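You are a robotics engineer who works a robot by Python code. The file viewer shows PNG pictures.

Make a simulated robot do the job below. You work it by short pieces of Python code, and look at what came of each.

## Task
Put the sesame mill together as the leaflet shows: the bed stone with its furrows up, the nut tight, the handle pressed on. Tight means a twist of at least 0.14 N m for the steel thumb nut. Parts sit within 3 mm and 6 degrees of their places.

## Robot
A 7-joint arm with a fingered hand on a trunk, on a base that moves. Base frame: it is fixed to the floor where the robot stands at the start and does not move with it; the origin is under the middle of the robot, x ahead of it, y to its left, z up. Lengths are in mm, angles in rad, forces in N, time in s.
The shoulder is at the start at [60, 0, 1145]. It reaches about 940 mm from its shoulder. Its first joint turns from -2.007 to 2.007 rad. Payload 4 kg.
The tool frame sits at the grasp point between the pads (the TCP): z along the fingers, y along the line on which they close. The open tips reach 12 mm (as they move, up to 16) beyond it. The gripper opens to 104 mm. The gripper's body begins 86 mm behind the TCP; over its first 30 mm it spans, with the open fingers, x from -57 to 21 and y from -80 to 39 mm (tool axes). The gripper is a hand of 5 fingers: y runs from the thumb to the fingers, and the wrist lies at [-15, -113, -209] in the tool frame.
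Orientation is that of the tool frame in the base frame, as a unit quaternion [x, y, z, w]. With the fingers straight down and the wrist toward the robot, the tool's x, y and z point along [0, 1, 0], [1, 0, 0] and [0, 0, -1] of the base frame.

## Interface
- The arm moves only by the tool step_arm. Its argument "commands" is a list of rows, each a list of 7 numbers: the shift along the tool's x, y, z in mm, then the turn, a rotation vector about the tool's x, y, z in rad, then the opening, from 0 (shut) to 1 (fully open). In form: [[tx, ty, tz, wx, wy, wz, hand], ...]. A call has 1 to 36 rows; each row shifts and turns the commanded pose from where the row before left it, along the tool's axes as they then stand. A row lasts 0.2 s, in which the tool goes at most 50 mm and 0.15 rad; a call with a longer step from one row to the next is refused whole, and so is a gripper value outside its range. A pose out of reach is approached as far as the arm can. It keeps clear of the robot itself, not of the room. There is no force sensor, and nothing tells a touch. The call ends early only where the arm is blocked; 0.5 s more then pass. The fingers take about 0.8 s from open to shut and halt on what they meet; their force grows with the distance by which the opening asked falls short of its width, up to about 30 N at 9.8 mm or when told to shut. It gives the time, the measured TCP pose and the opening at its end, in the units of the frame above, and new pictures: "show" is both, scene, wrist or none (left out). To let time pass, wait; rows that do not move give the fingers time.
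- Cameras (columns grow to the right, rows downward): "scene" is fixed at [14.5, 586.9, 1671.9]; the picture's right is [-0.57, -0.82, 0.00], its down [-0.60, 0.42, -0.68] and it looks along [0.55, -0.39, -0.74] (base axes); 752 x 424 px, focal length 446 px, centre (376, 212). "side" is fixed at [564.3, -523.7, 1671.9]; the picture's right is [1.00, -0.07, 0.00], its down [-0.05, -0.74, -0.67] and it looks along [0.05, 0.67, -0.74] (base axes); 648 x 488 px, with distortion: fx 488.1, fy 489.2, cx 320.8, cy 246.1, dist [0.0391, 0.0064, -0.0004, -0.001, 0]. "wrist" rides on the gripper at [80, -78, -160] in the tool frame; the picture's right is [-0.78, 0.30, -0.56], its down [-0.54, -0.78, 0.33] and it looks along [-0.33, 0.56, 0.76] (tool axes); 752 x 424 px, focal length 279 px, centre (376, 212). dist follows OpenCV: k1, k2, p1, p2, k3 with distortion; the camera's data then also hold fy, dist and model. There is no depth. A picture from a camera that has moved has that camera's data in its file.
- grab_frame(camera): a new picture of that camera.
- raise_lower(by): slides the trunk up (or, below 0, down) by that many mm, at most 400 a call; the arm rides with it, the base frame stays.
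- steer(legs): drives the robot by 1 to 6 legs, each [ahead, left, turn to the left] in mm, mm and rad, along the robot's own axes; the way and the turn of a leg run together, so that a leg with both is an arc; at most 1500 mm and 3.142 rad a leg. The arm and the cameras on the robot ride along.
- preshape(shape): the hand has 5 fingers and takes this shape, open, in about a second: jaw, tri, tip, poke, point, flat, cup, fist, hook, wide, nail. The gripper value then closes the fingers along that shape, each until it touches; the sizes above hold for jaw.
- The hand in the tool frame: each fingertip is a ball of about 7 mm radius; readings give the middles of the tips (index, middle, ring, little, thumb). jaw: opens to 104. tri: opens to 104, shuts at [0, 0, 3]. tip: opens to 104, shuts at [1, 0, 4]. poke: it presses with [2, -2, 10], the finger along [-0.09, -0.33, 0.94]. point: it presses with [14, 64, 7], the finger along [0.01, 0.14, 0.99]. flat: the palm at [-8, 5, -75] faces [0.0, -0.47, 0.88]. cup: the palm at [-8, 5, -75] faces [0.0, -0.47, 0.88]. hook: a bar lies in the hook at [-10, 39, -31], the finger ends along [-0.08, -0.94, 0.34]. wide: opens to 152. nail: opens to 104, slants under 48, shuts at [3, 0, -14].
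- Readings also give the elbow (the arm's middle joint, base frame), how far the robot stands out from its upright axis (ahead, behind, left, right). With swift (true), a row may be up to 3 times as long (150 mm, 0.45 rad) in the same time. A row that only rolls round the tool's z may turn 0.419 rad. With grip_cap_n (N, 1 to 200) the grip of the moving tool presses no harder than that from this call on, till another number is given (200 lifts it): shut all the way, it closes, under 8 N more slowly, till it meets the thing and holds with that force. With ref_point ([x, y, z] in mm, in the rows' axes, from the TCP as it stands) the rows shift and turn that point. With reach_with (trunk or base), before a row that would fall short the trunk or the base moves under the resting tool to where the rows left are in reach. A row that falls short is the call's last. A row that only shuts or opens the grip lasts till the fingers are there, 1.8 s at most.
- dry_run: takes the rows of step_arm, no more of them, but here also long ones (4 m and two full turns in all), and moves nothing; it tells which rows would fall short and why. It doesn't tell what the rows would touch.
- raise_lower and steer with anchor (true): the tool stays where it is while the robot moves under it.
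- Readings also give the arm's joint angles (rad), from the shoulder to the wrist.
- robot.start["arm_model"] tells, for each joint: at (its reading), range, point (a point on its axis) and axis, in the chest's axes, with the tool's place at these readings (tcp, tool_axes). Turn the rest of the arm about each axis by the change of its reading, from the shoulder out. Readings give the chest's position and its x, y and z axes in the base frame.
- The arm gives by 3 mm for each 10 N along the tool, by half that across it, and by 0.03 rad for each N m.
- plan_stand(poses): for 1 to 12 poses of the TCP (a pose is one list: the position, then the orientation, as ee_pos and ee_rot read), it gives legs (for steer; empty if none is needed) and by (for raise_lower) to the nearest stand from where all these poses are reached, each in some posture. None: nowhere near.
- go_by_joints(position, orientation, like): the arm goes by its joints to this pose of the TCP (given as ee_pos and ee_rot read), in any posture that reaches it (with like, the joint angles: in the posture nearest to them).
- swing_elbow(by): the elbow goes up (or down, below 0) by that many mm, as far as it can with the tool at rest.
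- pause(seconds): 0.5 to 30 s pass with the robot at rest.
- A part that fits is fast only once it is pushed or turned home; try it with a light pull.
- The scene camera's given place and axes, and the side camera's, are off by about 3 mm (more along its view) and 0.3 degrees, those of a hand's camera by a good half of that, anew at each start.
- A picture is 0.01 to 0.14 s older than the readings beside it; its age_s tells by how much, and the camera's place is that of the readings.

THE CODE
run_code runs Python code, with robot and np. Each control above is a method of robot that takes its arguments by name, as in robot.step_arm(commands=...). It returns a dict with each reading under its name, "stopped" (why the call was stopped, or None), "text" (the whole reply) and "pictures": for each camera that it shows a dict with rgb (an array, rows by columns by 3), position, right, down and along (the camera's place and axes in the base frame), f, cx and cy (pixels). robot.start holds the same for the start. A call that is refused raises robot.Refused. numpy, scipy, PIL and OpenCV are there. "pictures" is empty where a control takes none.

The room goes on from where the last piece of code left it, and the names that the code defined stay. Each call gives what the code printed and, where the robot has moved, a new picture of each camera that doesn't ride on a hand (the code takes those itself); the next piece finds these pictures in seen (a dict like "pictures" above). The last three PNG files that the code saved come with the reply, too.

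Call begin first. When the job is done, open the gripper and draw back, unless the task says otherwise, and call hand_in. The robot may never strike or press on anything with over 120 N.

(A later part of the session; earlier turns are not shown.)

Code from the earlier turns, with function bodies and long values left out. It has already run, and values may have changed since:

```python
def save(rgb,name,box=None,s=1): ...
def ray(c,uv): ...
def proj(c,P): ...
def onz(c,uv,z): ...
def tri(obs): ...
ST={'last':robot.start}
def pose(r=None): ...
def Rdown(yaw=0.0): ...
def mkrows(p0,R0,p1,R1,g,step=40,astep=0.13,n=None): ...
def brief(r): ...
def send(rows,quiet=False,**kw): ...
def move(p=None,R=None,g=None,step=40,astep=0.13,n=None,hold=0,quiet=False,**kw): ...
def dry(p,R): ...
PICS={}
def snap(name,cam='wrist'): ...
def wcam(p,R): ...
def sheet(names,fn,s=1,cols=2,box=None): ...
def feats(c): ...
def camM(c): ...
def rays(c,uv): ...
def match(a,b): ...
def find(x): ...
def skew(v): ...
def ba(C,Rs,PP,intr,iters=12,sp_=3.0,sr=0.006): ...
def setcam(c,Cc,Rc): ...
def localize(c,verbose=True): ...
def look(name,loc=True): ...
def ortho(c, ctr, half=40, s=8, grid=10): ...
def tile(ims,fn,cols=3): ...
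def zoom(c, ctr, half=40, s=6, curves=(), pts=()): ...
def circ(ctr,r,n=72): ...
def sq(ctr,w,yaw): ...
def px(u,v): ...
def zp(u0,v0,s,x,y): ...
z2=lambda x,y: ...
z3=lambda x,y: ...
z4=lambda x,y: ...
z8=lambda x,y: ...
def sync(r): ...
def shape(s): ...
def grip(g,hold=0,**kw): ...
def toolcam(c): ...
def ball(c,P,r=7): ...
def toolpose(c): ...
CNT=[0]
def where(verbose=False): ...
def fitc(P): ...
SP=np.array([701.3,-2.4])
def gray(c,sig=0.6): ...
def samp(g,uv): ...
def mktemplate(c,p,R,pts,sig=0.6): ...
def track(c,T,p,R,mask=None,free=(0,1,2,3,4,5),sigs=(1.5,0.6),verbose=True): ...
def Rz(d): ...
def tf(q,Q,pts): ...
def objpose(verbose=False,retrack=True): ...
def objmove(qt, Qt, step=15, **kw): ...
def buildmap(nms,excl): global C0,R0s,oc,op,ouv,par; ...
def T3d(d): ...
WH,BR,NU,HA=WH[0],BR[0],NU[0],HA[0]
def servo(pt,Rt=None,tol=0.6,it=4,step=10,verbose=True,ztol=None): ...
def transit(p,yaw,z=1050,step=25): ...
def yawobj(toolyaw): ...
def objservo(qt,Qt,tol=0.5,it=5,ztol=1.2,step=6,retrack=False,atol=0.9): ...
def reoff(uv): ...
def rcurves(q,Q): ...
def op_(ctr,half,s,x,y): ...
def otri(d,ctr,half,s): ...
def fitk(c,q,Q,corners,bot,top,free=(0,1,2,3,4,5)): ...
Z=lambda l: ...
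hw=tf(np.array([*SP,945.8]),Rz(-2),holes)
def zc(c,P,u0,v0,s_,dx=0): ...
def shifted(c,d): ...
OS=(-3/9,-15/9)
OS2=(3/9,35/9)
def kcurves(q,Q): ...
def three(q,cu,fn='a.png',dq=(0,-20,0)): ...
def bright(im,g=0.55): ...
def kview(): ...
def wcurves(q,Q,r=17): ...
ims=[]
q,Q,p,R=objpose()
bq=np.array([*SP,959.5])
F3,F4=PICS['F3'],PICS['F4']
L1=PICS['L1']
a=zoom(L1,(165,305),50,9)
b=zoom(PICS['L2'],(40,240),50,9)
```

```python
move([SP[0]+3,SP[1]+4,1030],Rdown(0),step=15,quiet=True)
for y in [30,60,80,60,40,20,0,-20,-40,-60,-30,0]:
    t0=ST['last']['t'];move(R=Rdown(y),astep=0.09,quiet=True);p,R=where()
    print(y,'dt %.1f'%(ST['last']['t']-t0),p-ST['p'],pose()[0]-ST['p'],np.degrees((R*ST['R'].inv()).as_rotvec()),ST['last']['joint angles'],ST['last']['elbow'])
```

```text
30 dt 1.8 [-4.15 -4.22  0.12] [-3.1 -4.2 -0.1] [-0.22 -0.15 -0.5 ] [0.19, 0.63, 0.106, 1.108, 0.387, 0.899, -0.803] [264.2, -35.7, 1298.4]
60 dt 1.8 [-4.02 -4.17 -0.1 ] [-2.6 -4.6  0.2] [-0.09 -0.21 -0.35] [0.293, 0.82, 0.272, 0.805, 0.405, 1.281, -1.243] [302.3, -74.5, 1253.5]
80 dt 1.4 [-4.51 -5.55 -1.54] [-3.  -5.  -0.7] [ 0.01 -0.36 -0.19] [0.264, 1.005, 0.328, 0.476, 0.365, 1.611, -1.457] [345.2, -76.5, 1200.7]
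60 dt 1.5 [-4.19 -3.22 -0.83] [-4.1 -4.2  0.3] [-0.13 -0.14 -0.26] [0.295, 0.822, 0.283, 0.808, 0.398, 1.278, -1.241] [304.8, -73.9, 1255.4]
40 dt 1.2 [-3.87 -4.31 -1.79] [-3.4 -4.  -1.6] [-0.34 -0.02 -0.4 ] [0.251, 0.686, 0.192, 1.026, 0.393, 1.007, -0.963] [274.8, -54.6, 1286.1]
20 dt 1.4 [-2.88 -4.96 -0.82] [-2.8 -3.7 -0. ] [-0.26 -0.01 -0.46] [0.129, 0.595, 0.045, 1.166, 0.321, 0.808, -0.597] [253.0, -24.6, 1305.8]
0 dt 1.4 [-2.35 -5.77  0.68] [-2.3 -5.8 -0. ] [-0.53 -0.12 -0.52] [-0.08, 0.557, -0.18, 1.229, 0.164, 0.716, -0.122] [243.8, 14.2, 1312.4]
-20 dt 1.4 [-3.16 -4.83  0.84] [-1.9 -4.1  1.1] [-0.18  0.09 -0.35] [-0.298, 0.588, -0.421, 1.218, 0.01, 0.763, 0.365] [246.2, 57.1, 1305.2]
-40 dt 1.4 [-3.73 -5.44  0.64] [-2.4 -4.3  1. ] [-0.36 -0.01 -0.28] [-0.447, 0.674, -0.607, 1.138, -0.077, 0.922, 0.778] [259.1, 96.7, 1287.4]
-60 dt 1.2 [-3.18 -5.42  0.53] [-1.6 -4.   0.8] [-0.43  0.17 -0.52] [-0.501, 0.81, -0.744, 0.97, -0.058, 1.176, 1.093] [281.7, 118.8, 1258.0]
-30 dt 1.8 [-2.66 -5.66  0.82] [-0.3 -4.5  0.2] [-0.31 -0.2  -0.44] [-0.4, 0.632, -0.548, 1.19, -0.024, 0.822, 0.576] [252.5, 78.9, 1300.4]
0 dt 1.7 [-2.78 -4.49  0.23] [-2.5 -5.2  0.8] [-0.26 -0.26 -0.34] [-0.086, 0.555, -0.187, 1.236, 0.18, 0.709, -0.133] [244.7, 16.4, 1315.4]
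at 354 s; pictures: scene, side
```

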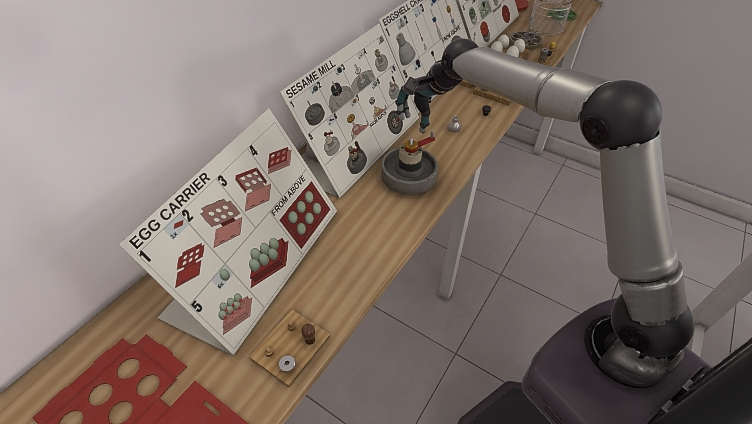

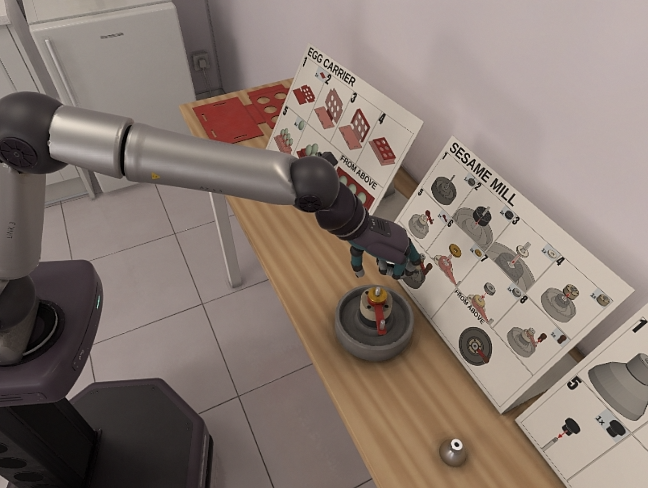

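```python
transit([NU[0],NU[1]],60)
grip(0.42,grip_cap_n=10)
move([NU[0],NU[1],935],step=15)
servo([NU[0],NU[1],925],Rdown(60),tol=0.9)
move(ST['p']+[0,0,-30],step=8); where(); a=zoom(ST['c'],NU,110,3,[circ(NU,15)])
move(ST['p']+[0,0,-20],step=6)
p,R=servo([NU[0],NU[1],873.7],Rdown(60),tol=0.7,ztol=0.7)
c=ST['c'];localize(c);print(ST['last']['fingertips'])
def ncurves(q,Q): return [tf(q,Q,circ([0,0,0],15)),tf(q,Q,circ([0,0,0],4.7)),tf(q,Q,circ([0,0,-10],15))]
tile([a,zoom(c,NU,45,8,ncurves(NU,Rz(0)))],'a.png')
```

```text
t 360.3 pos [ 405.8  512.9 1046.7] err [ 1.29 -0.42 -3.3 ] rot err(deg) [-0.64 -0.18 -0.38] w 51.4 stopped None
grip 0.420 w 42.0 [[8.9, 29.4, 3.9], [-8.7, 27.6, 3.6], [-24.8, -6.1, -56.1], [-35.9, -7.6, -62.2], [-0.8, -26.7, 2.6]]
t 363.3 pos [404.4 510.8 930.6] err [-0.11 -2.52 -4.4 ] rot err(deg) [-0.61 -0.07 -0.6 ] w 42.8 stopped None
 servo [404.98 510.9  931.73] e [-0.47  2.42 -6.73] [0.49 0.06 0.52]
 servo [403.8  513.97 925.08] e [ 0.7  -0.64 -0.08] [0.49 0.05 0.49]
 servo [405.68 513.02 924.53] e [-1.17  0.31  0.47] [0.5  0.12 0.54]
 servo [404.75 513.06 924.71] e [-0.24  0.27  0.29] [0.56 0.06 0.59]
 servo [404.17 514.04 925.77] e [ 0.34 -0.72 -0.77] [-0.22 -0.07 -0.15]
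t 366.9 pos [403.6 511.9 894.7] err [ 0.13 -3.79 -4.11] rot err(deg) [-0.31 -0.01 -0.5 ] w 42.8 stopped None
t 368.0 pos [403.9 512.7 874.7] err [ 0.43 -2.99 -4.11] rot err(deg) [-0.31 -0.01 -0.5 ] w 42.8 stopped None
 servo [404.11 513.48 876.38] e [ 0.39 -0.16 -2.68] [-0.3  -0.06 -0.15]
 servo [404.07 513.06 873.44] e [0.43 0.27 0.26] [-0.25 -0.1  -0.09]
loc n 60 med px 0.39 shift [0.47 0.23 0.2 ] rot [ 0.04  0.15 -0.03]
[[8.9, 29.4, 3.9], [-9.3, 28.6, 5.1], [-25.0, -7.0, -54.6], [-36.6, -7.7, -61.5], [0.2, -31.0, 3.1]]
at 369 s; pictures: scene, side, a.png
```

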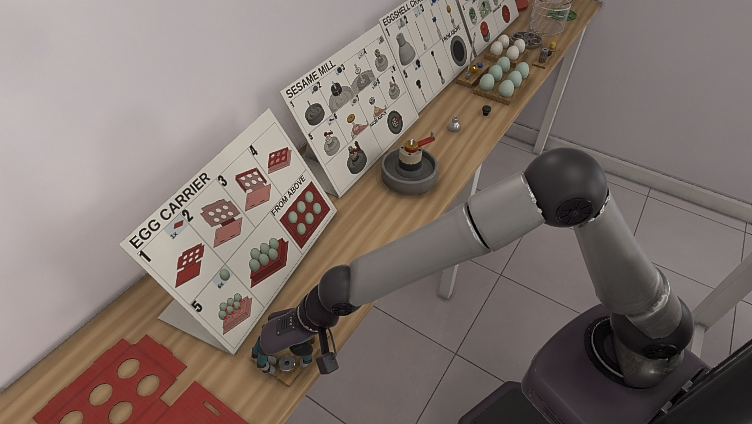

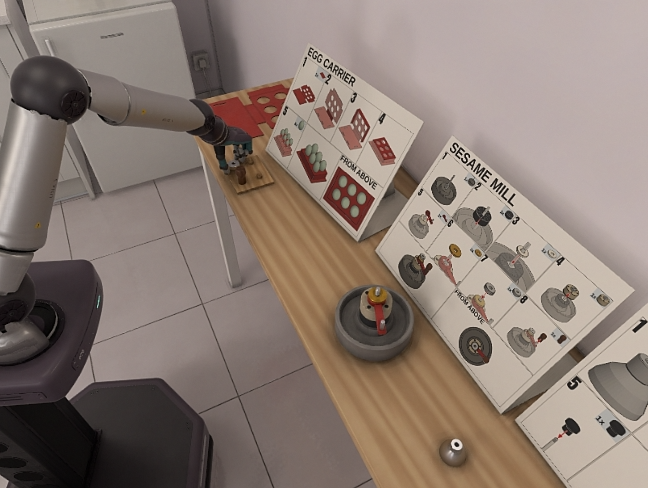

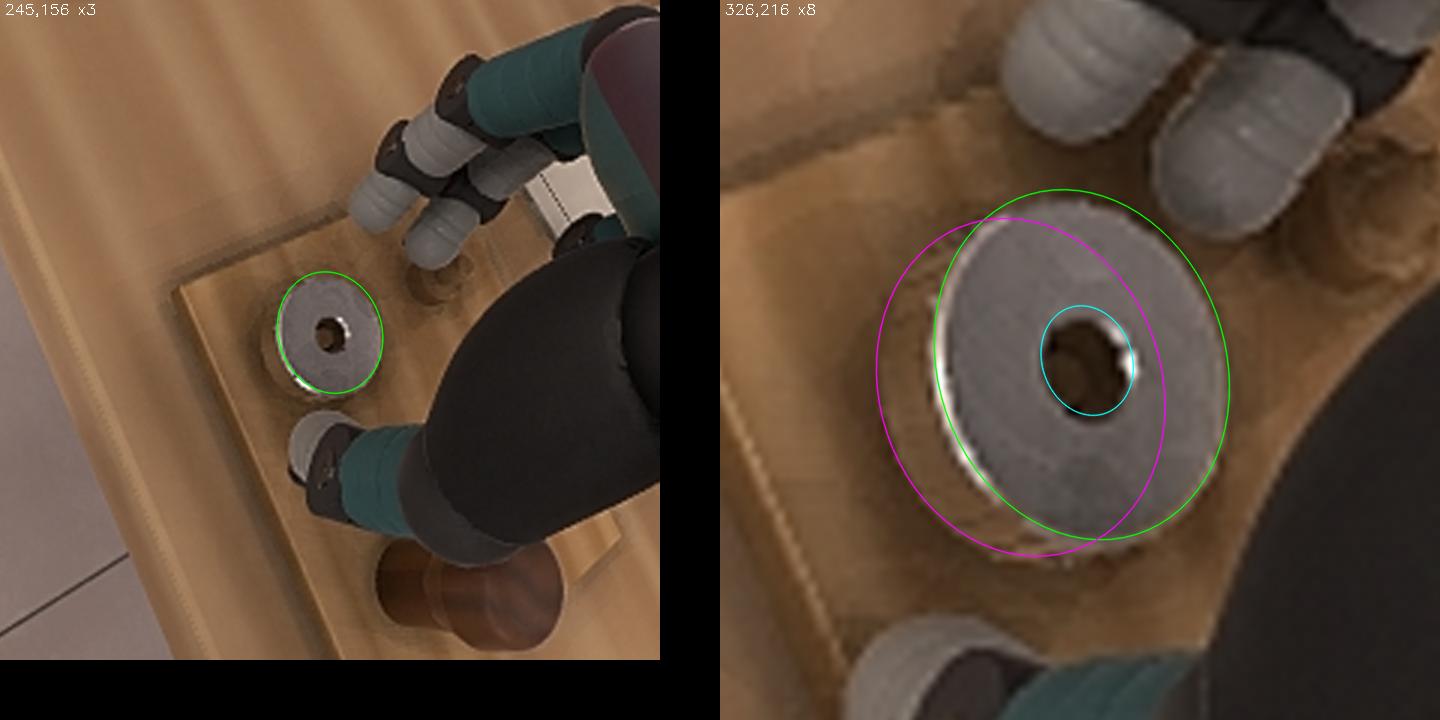

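```python
grip(0.0,hold=2,grip_cap_n=10); p,R=where(True); c=ST['c']
a=zoom(c,NU,40,8,ncurves(NU,Rz(0)))
H={'off':R.inv().apply(NU-p),'Ro':R.inv(),'T':None};print(H['off'])
move(ST['p']+[0,0,24],step=4); q,Q,p,R=objpose(); print(ST['last']['fingertips'])
b=zoom(ST['c'],q,40,8,ncurves(q,Q))
move(ST['p']+[0,0,60],step=10); q,Q,p,R=objpose(); print(ST['last']['fingertips'])
d=zoom(ST['c'],q,80,4,ncurves(q,Q))
tile([a,b,d],'a.png')
```

```text
grip 0.000 w 21.1 [[8.7, 16.6, 4.3], [-9.1, 16.1, 4.0], [-25.5, -6.3, -62.3], [-36.4, -6.6, -69.3], [0.2, -22.4, 3.7]]
loc n 60 med px 0.33 shift [0.18 0.07 0.05] rot [ 0.06  0.19 -0.01]
[-0.26  0.53 -2.01]
t 372.4 pos [402.9 514.1 895.6] err [-0.96 -1.44 -4.53] rot err(deg) [-0.31 -0.01 -0.5 ] w 21.1 stopped None
[[8.7, 16.6, 4.3], [-9.1, 16.1, 4.0], [-24.7, -5.4, -64.8], [-37.0, -5.2, -69.9], [0.2, -22.4, 3.7]]
t 374.1 pos [403.3 513.  955.8] err [-0.56 -2.54 -4.33] rot err(deg) [-0.34 -0.12 -0.5 ] w 21.4 stopped None
[[8.7, 16.6, 4.3], [-9.1, 16.1, 4.0], [-24.7, -5.4, -64.8], [-37.0, -5.2, -69.9], [0.9, -21.1, 3.2]]
at 374 s; pictures: scene, side, a.png
```

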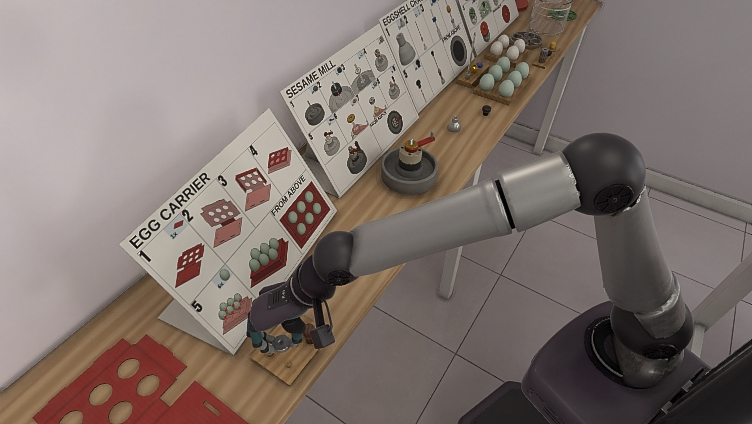

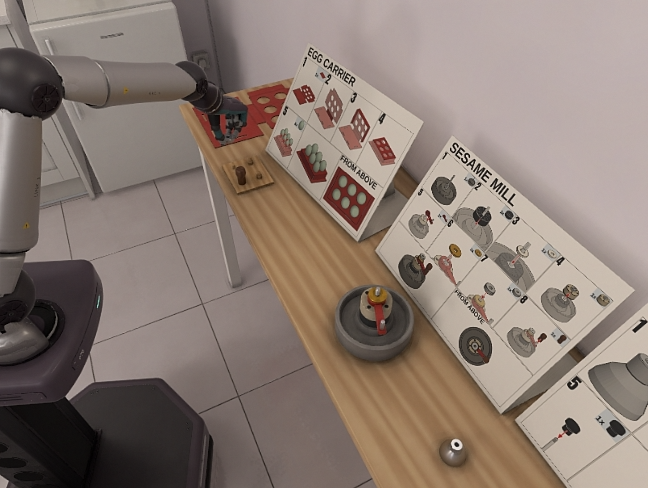

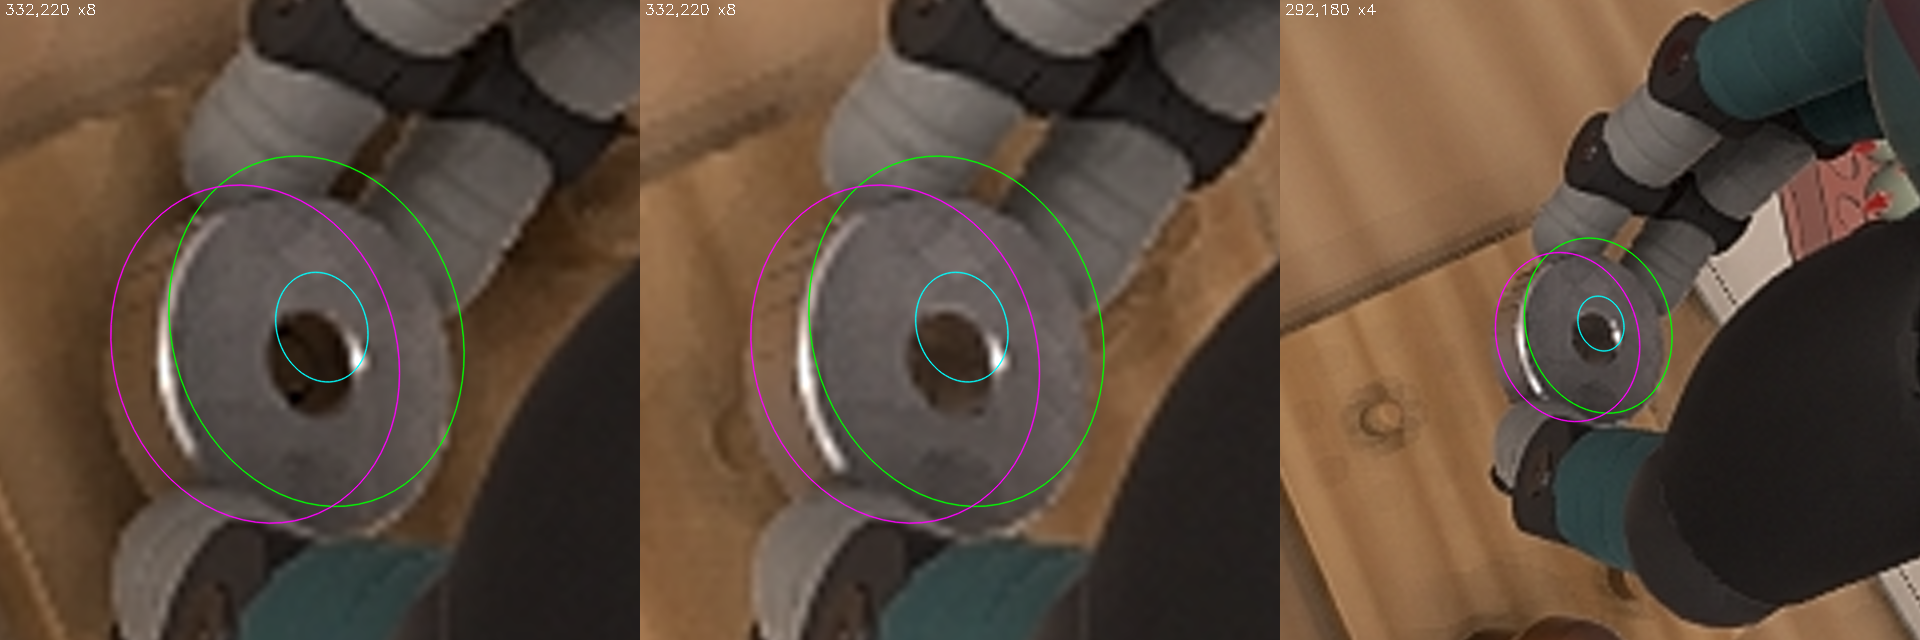

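```python
reoff(zp(332,220,8,952-640,360))
transit(SP,55)
where();objmove([*SP,1015],yawobj(55),step=10)
q,Q=objservo([*SP,1003],yawobj(55),tol=0.8);c=ST['c']
def ncurves(q,Q): return [tf(q,Q,circ([0,0,0],15)),tf(q,Q,circ([0,0,0],4.7)),tf(q,Q,circ([0,0,-10],15))]
s=snap('s','side');s2=snap('s2','scene')
tile([bright(zoom(c,q,36,10,ncurves(q,Q)+[circ([*SP,979],3)]),.7),zoom(shifted(s,OS),q,25,12,ncurves(q,Q)),zoom(shifted(s2,OS2),q,25,12)],'a.png')
print(ST['last']['fingertips'])
```

```text
off [-0.42 -2.66 -2.02]
t 381.7 pos [ 695.5   -5.7 1048.5] err [-5.8 -3.3 -1.5] rot err(deg) [-0.11  0.03 -0.28] w 19.8 stopped None
t 383.1 pos [ 703.4   -2.1 1015.7] err [-5.12 -5.13  0.81] rot err(deg) [-0.45  0.02 -0.4 ] w 19.8 stopped None
 obj [ 702.57   -3.27 1016.81] e [ -1.27   0.87 -13.81] [ 0.47 -0.07  0.23]
 obj [ 701.9    -3.04 1003.34] e [-0.6   0.64 -0.34] [0.39 0.01 0.21]
 obj [ 700.85   -2.53 1002.43] e [0.45 0.13 0.57] [ 0.44 -0.06  0.21]
[[8.6, 16.0, 4.6], [-9.3, 17.0, 3.7], [-24.7, -5.4, -64.8], [-37.0, -5.2, -69.9], [-0.1, -21.0, 3.6]]
at 385 s; pictures: scene, side
```

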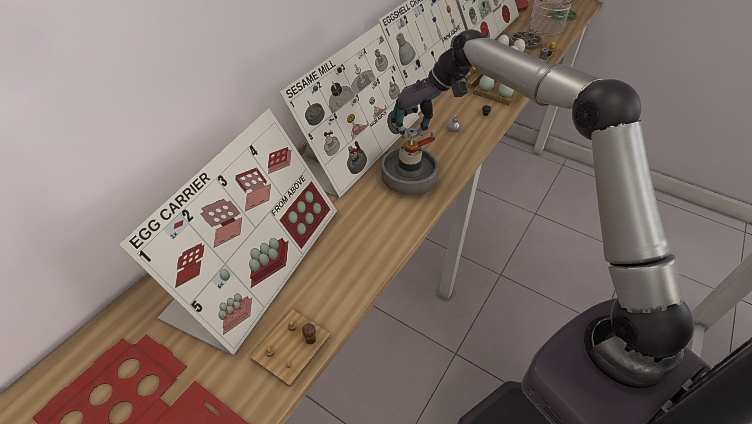

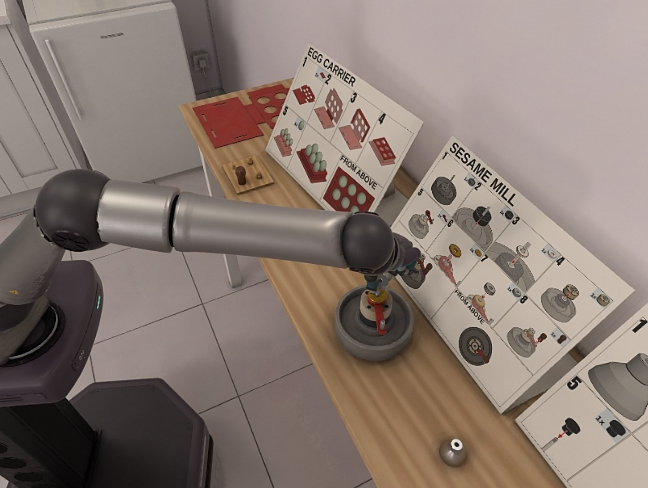

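View /workdir/runs/start0/a.png

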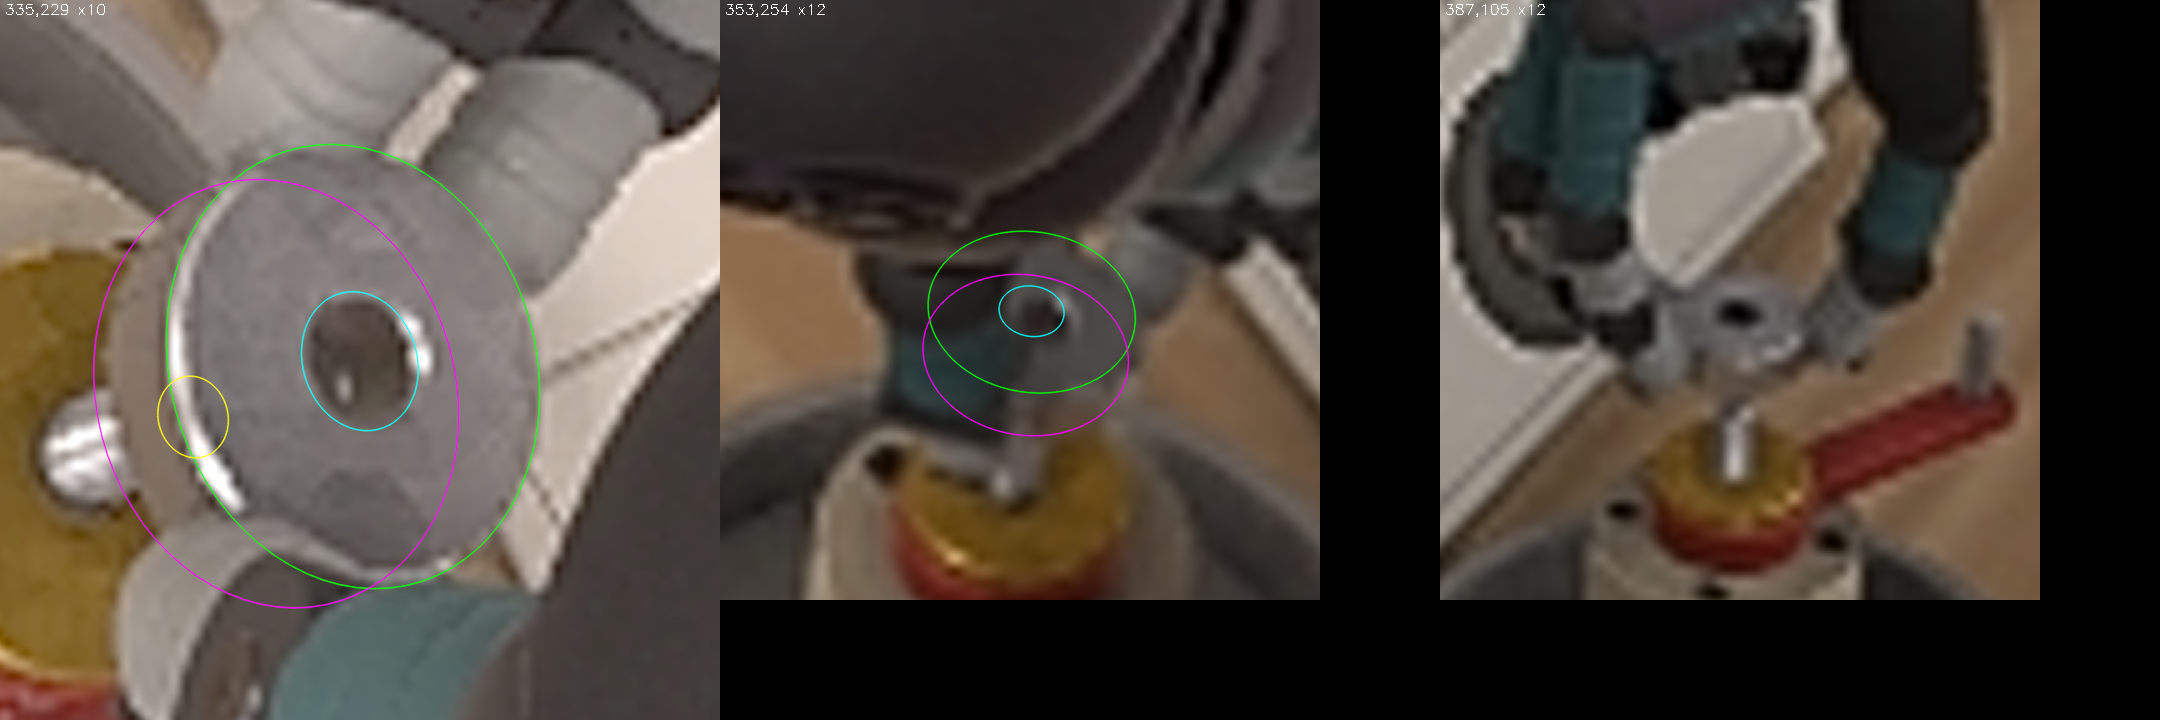

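```python
ks=[k for k in range(CNT[0]-9,CNT[0]+1)]
print([(k,PICS['V%d'%k]['p'].round().tolist()) for k in ks])
sel=[k for k in ks if abs(PICS['V%d'%k]['p'][2]-955)<6]+[k for k in ks if PICS['V%d'%k]['p'][2]>1040][:1]+[CNT[0]]
tile([bright(zoom(PICS['V%d'%k],(369,265),32,10),.8) for k in sel],'a.png')
```

```text
[(164, [404.0, 512.0, 895.0]), (165, [404.0, 513.0, 875.0]), (166, [403.0, 512.0, 872.0]), (167, [403.0, 512.0, 872.0]), (168, [403.0, 514.0, 896.0]), (169, [403.0, 513.0, 956.0]), (170, [696.0, -6.0, 1048.0]), (171, [703.0, -2.0, 1016.0]), (172, [704.0, -2.0, 1001.0]), (173, [702.0, -1.0, 1000.0])]
at 385 s; pictures: a.png
```

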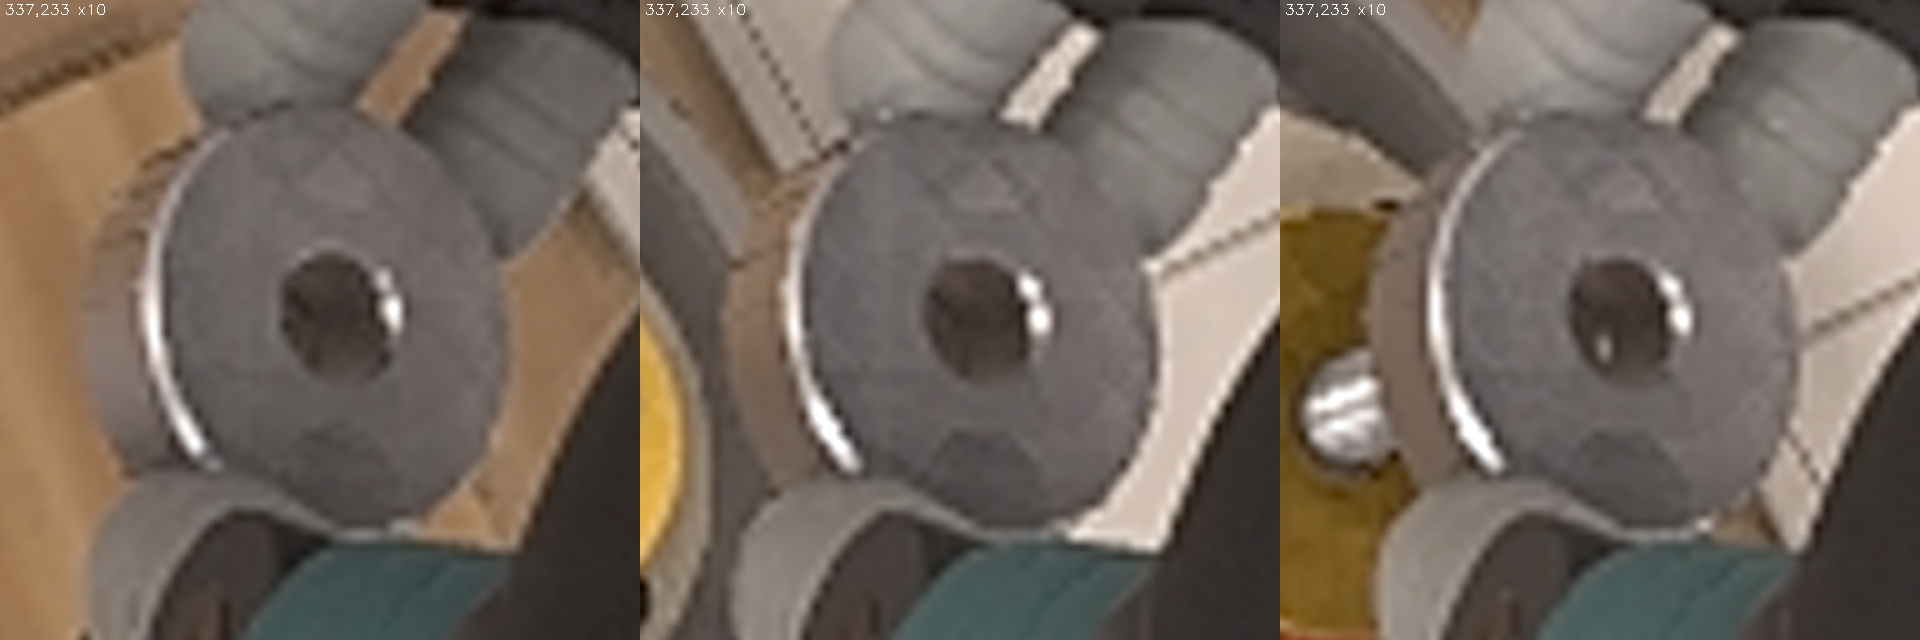

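View /workdir/runs/start0/a.png

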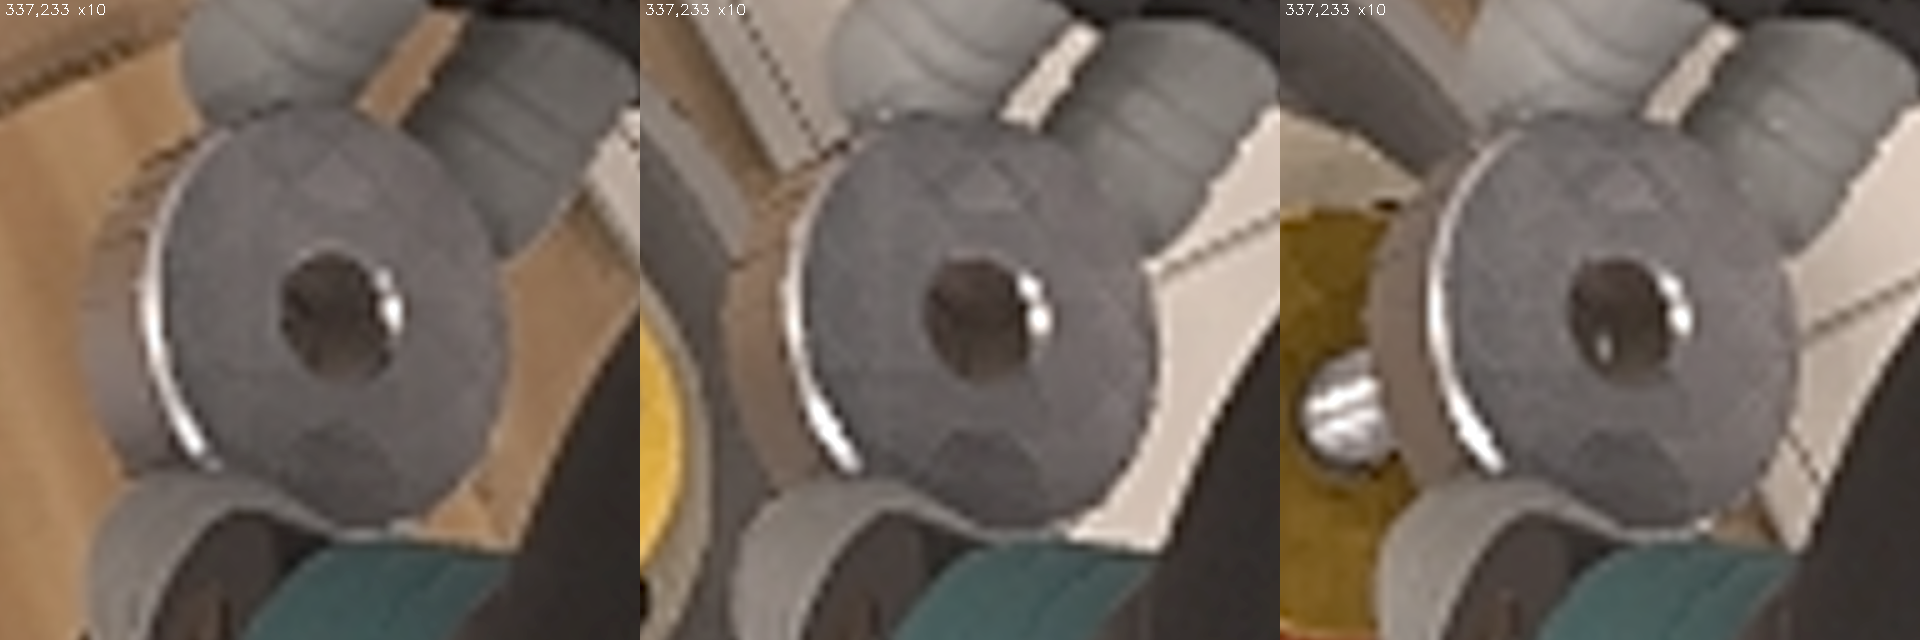

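```python
reoff(zp(335,229,10,365,360))
q,Q=objservo([*SP,998],yawobj(55),tol=0.35,it=7,atol=0.8)
p,R=toolpose(ST['c']);base=ST['p']-p;print('base',base)
ims=[]
for k in range(8):
    move(ST['p']+np.r_[0.4*(SP-q[:2]),-2],quiet=True);q,Q,p,R=objpose();d=ST['p']-p;print(q,d-base,ST['last']['fingertips'][0],ST['last']['fingertips'][4])
    ims.append(bright(zoom(ST['c'],(369,265),32,7,ncurves(q,Q)[:2]),.8))
    if (d-base)[2]<-1.9: break
tile(ims[-4:],'a.png',4)
```

```text
off [-0.76 -2.46 -2.02]
 obj [ 701.3    -2.59 1002.46] e [ 0.    0.19 -4.46] [ 0.45 -0.07  0.2 ]
 obj [701.18  -2.81 998.57] e [ 0.12  0.41 -0.57] [ 0.41 -0.08  0.22]
 obj [701.14  -2.8  998.61] e [ 0.16  0.4  -0.61] [ 0.42 -0.05  0.21]
 obj [701.43  -2.02 998.07] e [-0.13 -0.38 -0.07] [ 0.46 -0.09  0.23]
 obj [701.46  -1.87 997.54] e [-0.16 -0.53  0.46] [ 0.43 -0.02  0.21]
 obj [701.38  -1.83 997.69] e [-0.08 -0.57  0.31] [ 0.45 -0.05  0.24]
 obj [702.06  -2.38 997.64] e [-0.76 -0.02  0.36] [ 0.4  -0.    0.19]
 obj [701.85  -2.33 998.4 ] e [-0.55 -0.07 -0.4 ] [0.43 0.   0.24]
base [ 3.52  3.92 -0.1 ]
[700.93  -3.23 996.45] [ 0.7   0.87 -0.06] [8.6, 16.0, 4.6] [0.2, -20.7, 3.1]
[699.99  -2.73 995.73] [ 1.79  0.71 -1.34] [8.6, 16.0, 4.6] [0.2, -20.7, 3.1]
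[701.37  -2.21 993.1 ] [ 0.93  0.32 -0.7 ] [11.0, 16.2, 4.1] [0.2, -20.7, 3.1]
[701.49  -2.42 990.56] [ 0.79  0.46 -0.17] [11.0, 16.2, 4.1] [0.2, -20.7, 3.1]
[701.79  -3.01 989.7 ] [ 0.41  1.05 -1.31] [8.6, 15.7, 3.9] [0.9, -21.0, 3.2]
[701.57  -2.6  987.15] [ 0.44  0.89 -0.75] [8.6, 15.7, 3.9] [0.9, -21.0, 3.2]
[701.06  -2.12 984.52] [ 0.84  0.49 -0.12] [9.3, 15.2, 4.7] [1.4, -21.8, 3.6]
[701.12  -2.21 984.32] [ 0.88  0.46 -1.92] [9.3, 15.2, 4.7] [1.4, -21.8, 3.6]
at 393 s; pictures: scene, side, a.png
```

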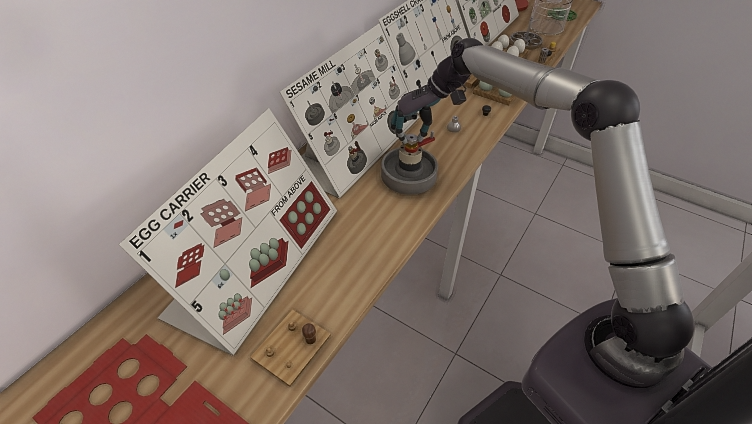

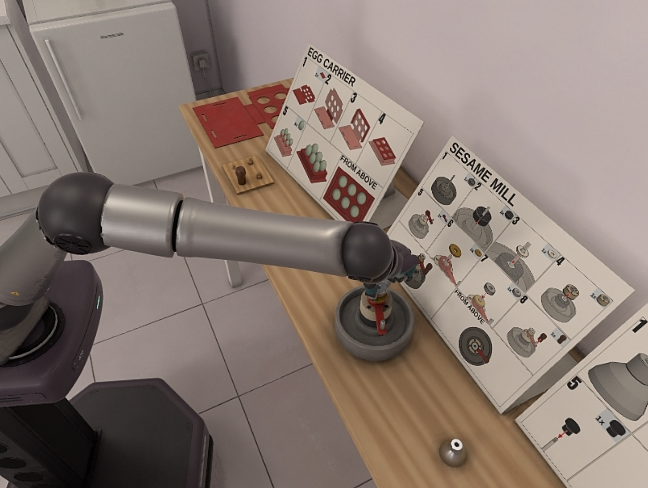

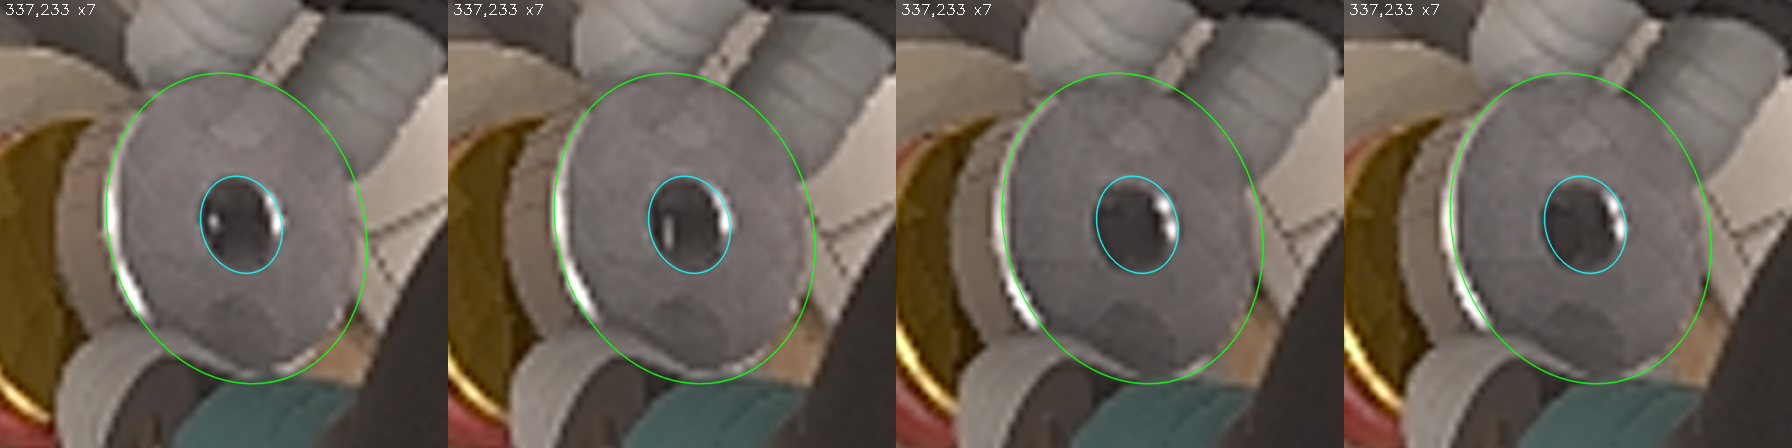

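```python
def turn(deg,dz=0,astep=0.07,centre=None):
    # turn the commanded pose about the vertical through the held part, or the given point
    p,R=toolpose(ST['c']); q=p+R.apply(H['off']) if centre is None else np.array([*centre,p[2]])
    b=ST['c']['cp']-p; piv=q+b
    n=int(np.ceil(abs(np.radians(deg))/astep));rows=[];pp,RR=ST['p'].copy(),ST['R']
    for i in range(n):
        D=Rz(deg/n);pn=piv+D.apply(pp-piv)+[0,0,dz/n];Rn=D*RR
        rows+=mkrows(pp,RR,pn,Rn,ST['g'],n=1);pp,RR=pn,Rn
    return send(rows,quiet=True)
def yawof(R): return (R*Rdown(0).inv()).as_euler('ZYX',degrees=True)[0]
def nstate(tag=''):
    q,Q,p,R=objpose();d=ST['p']-p
    print(tag,'yaw %.2f'%yawof(R),'lag %.2f'%(yawof(R)-yawof(ST['R'])),'nut',q,'cmd-tool',d,np.array(ST['last']['fingertips'])[[0,1,4]].tolist());return q,Q,d
move(ST['p']+[0,0,-1],quiet=True);q,Q,d=nstate()
ims=[]
for k in range(5):
    turn(-22,dz=-0.15);q,Q,d=nstate()
    ims.append(bright(zoom(ST['c'],(369,265),48,5,ncurves(q,Q)[:2],hw),.8))
tile(ims,'a.png',3)
```

```text
yaw 54.80 lag -0.32 nut [701.05  -2.06 983.79] cmd-tool [ 4.47  4.23 -2.5 ] [[9.3, 15.2, 4.7], [-9.2, 16.2, 3.9], [1.4, -21.8, 3.6]]
 yaw 33.03 lag -0.09 nut [701.02  -2.25 983.42] cmd-tool [ 4.49  4.41 -2.29] [[9.3, 15.2, 4.7], [-9.2, 16.2, 3.9], [-0.3, -20.7, 2.8]]
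 yaw 10.87 lag -0.25 nut [700.96  -2.16 983.68] cmd-tool [ 4.54  4.32 -2.7 ] [[9.3, 15.2, 4.7], [-9.2, 16.2, 3.9], [-0.3, -20.7, 2.8]]
 yaw -11.03 lag -0.15 nut [700.66  -2.1  983.61] cmd-tool [ 4.84  4.27 -2.79] [[9.3, 15.2, 4.7], [-8.5, 16.5, 4.0], [-1.7, -20.8, 3.1]]
 yaw -33.04 lag -0.16 nut [700.49  -2.45 983.7 ] cmd-tool [ 5.01  4.62 -3.03] [[9.3, 15.2, 4.7], [-8.5, 16.5, 4.0], [0.3, -21.5, 2.3]]
 yaw -55.11 lag -0.23 nut [700.25  -2.79 983.  ] cmd-tool [ 5.25  4.96 -2.49] [[9.3, 15.2, 4.7], [-8.8, 15.7, 3.7], [0.1, -21.2, 3.6]]
at 402 s; pictures: scene, side, a.png
```

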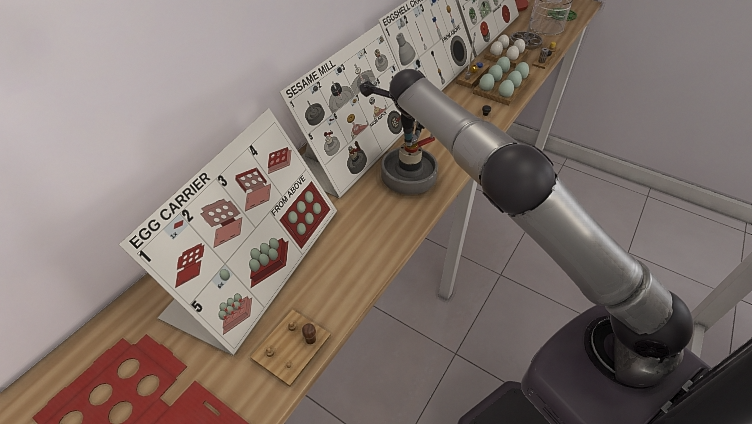

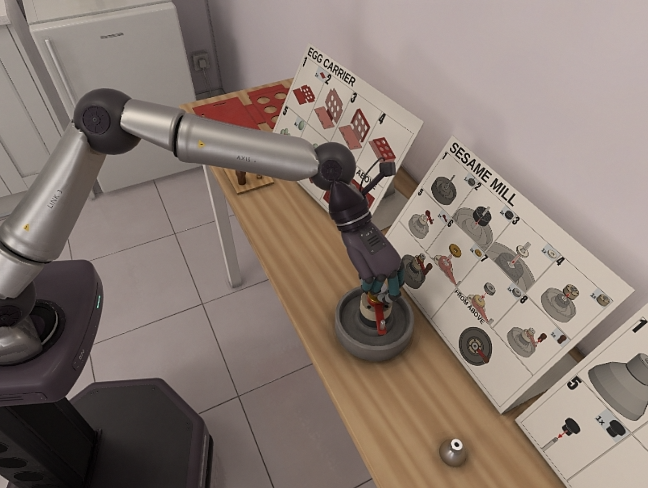

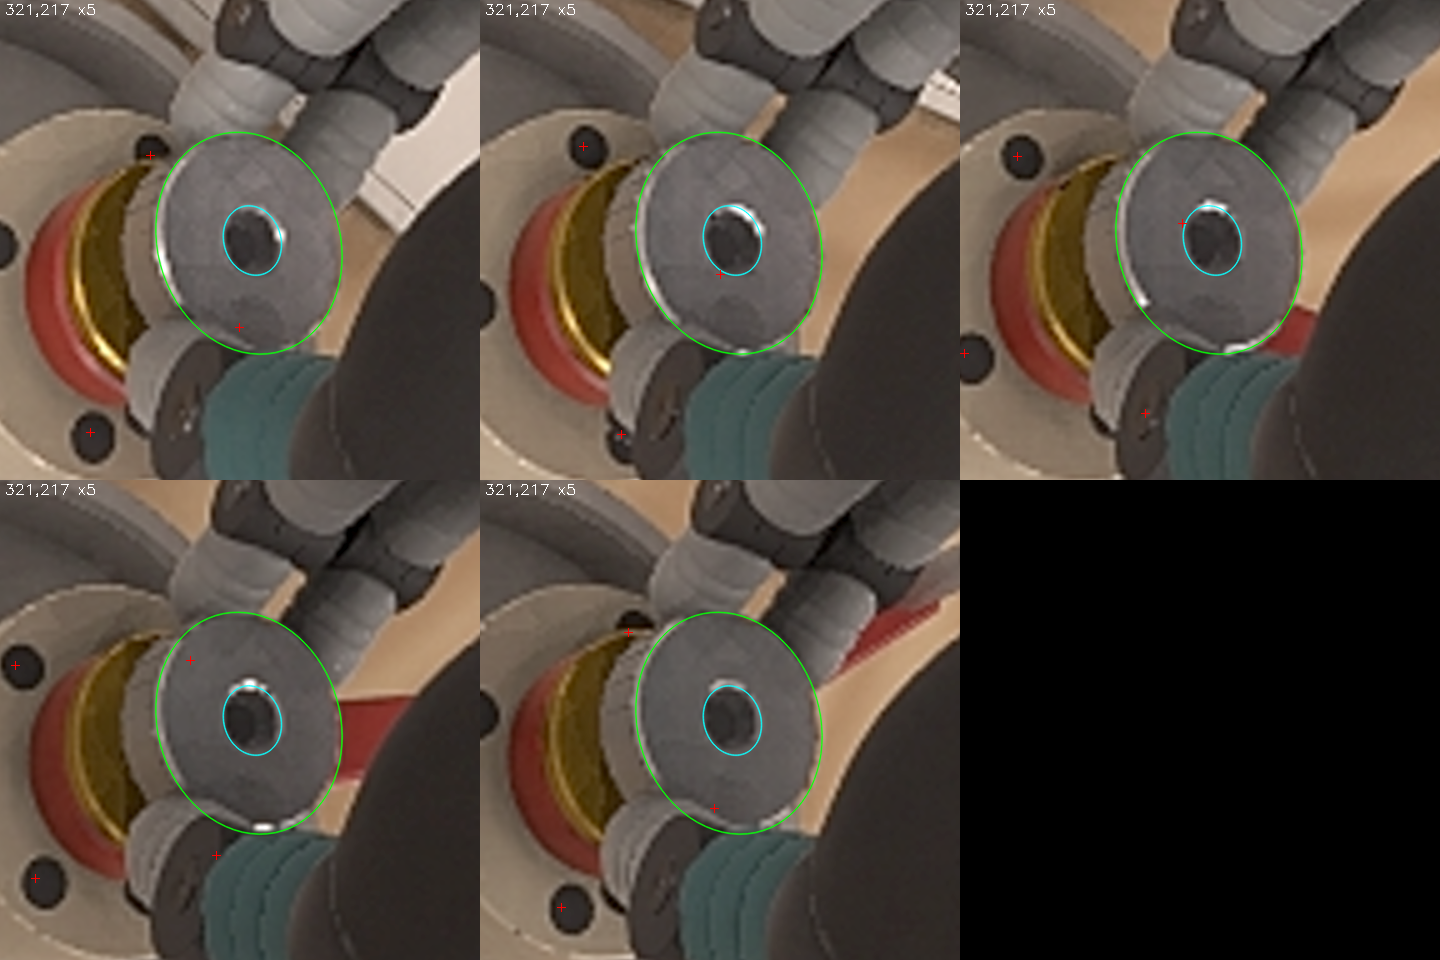

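```python
NOFF=np.array([-0.5,-2.0,-2.0])
def nutview(z,half=40,s=7):
    c=ST['c'];q=np.array([*SP,z]);return bright(zoom(c,q,half,s,ncurves(q,Rz(0))[:2],hw),.8)
move(ST['p']+[0,0,1.5],quiet=True)
grip(0.42,hold=1);where();a=nutview(983.3)
turn(113,centre=SP,astep=0.1);q,Q,d=nstate();b=nutview(983.3)
tile([a,b],'a.png')
```

```text
grip 0.420 w 42.6 [[7.5, 29.5, 4.5], [-8.3, 29.5, 4.0], [-25.6, -7.4, -57.2], [-37.2, -8.2, -62.7], [0.1, -30.7, 3.1]]
 yaw 57.63 lag -0.49 nut [704.01  -0.53 982.8 ] cmd-tool [ 3.96  4.55 -0.76] [[7.5, 29.5, 4.5], [-8.3, 29.5, 4.0], [-0.1, -30.5, 2.9]]
at 409 s; pictures: scene, side, a.png
```

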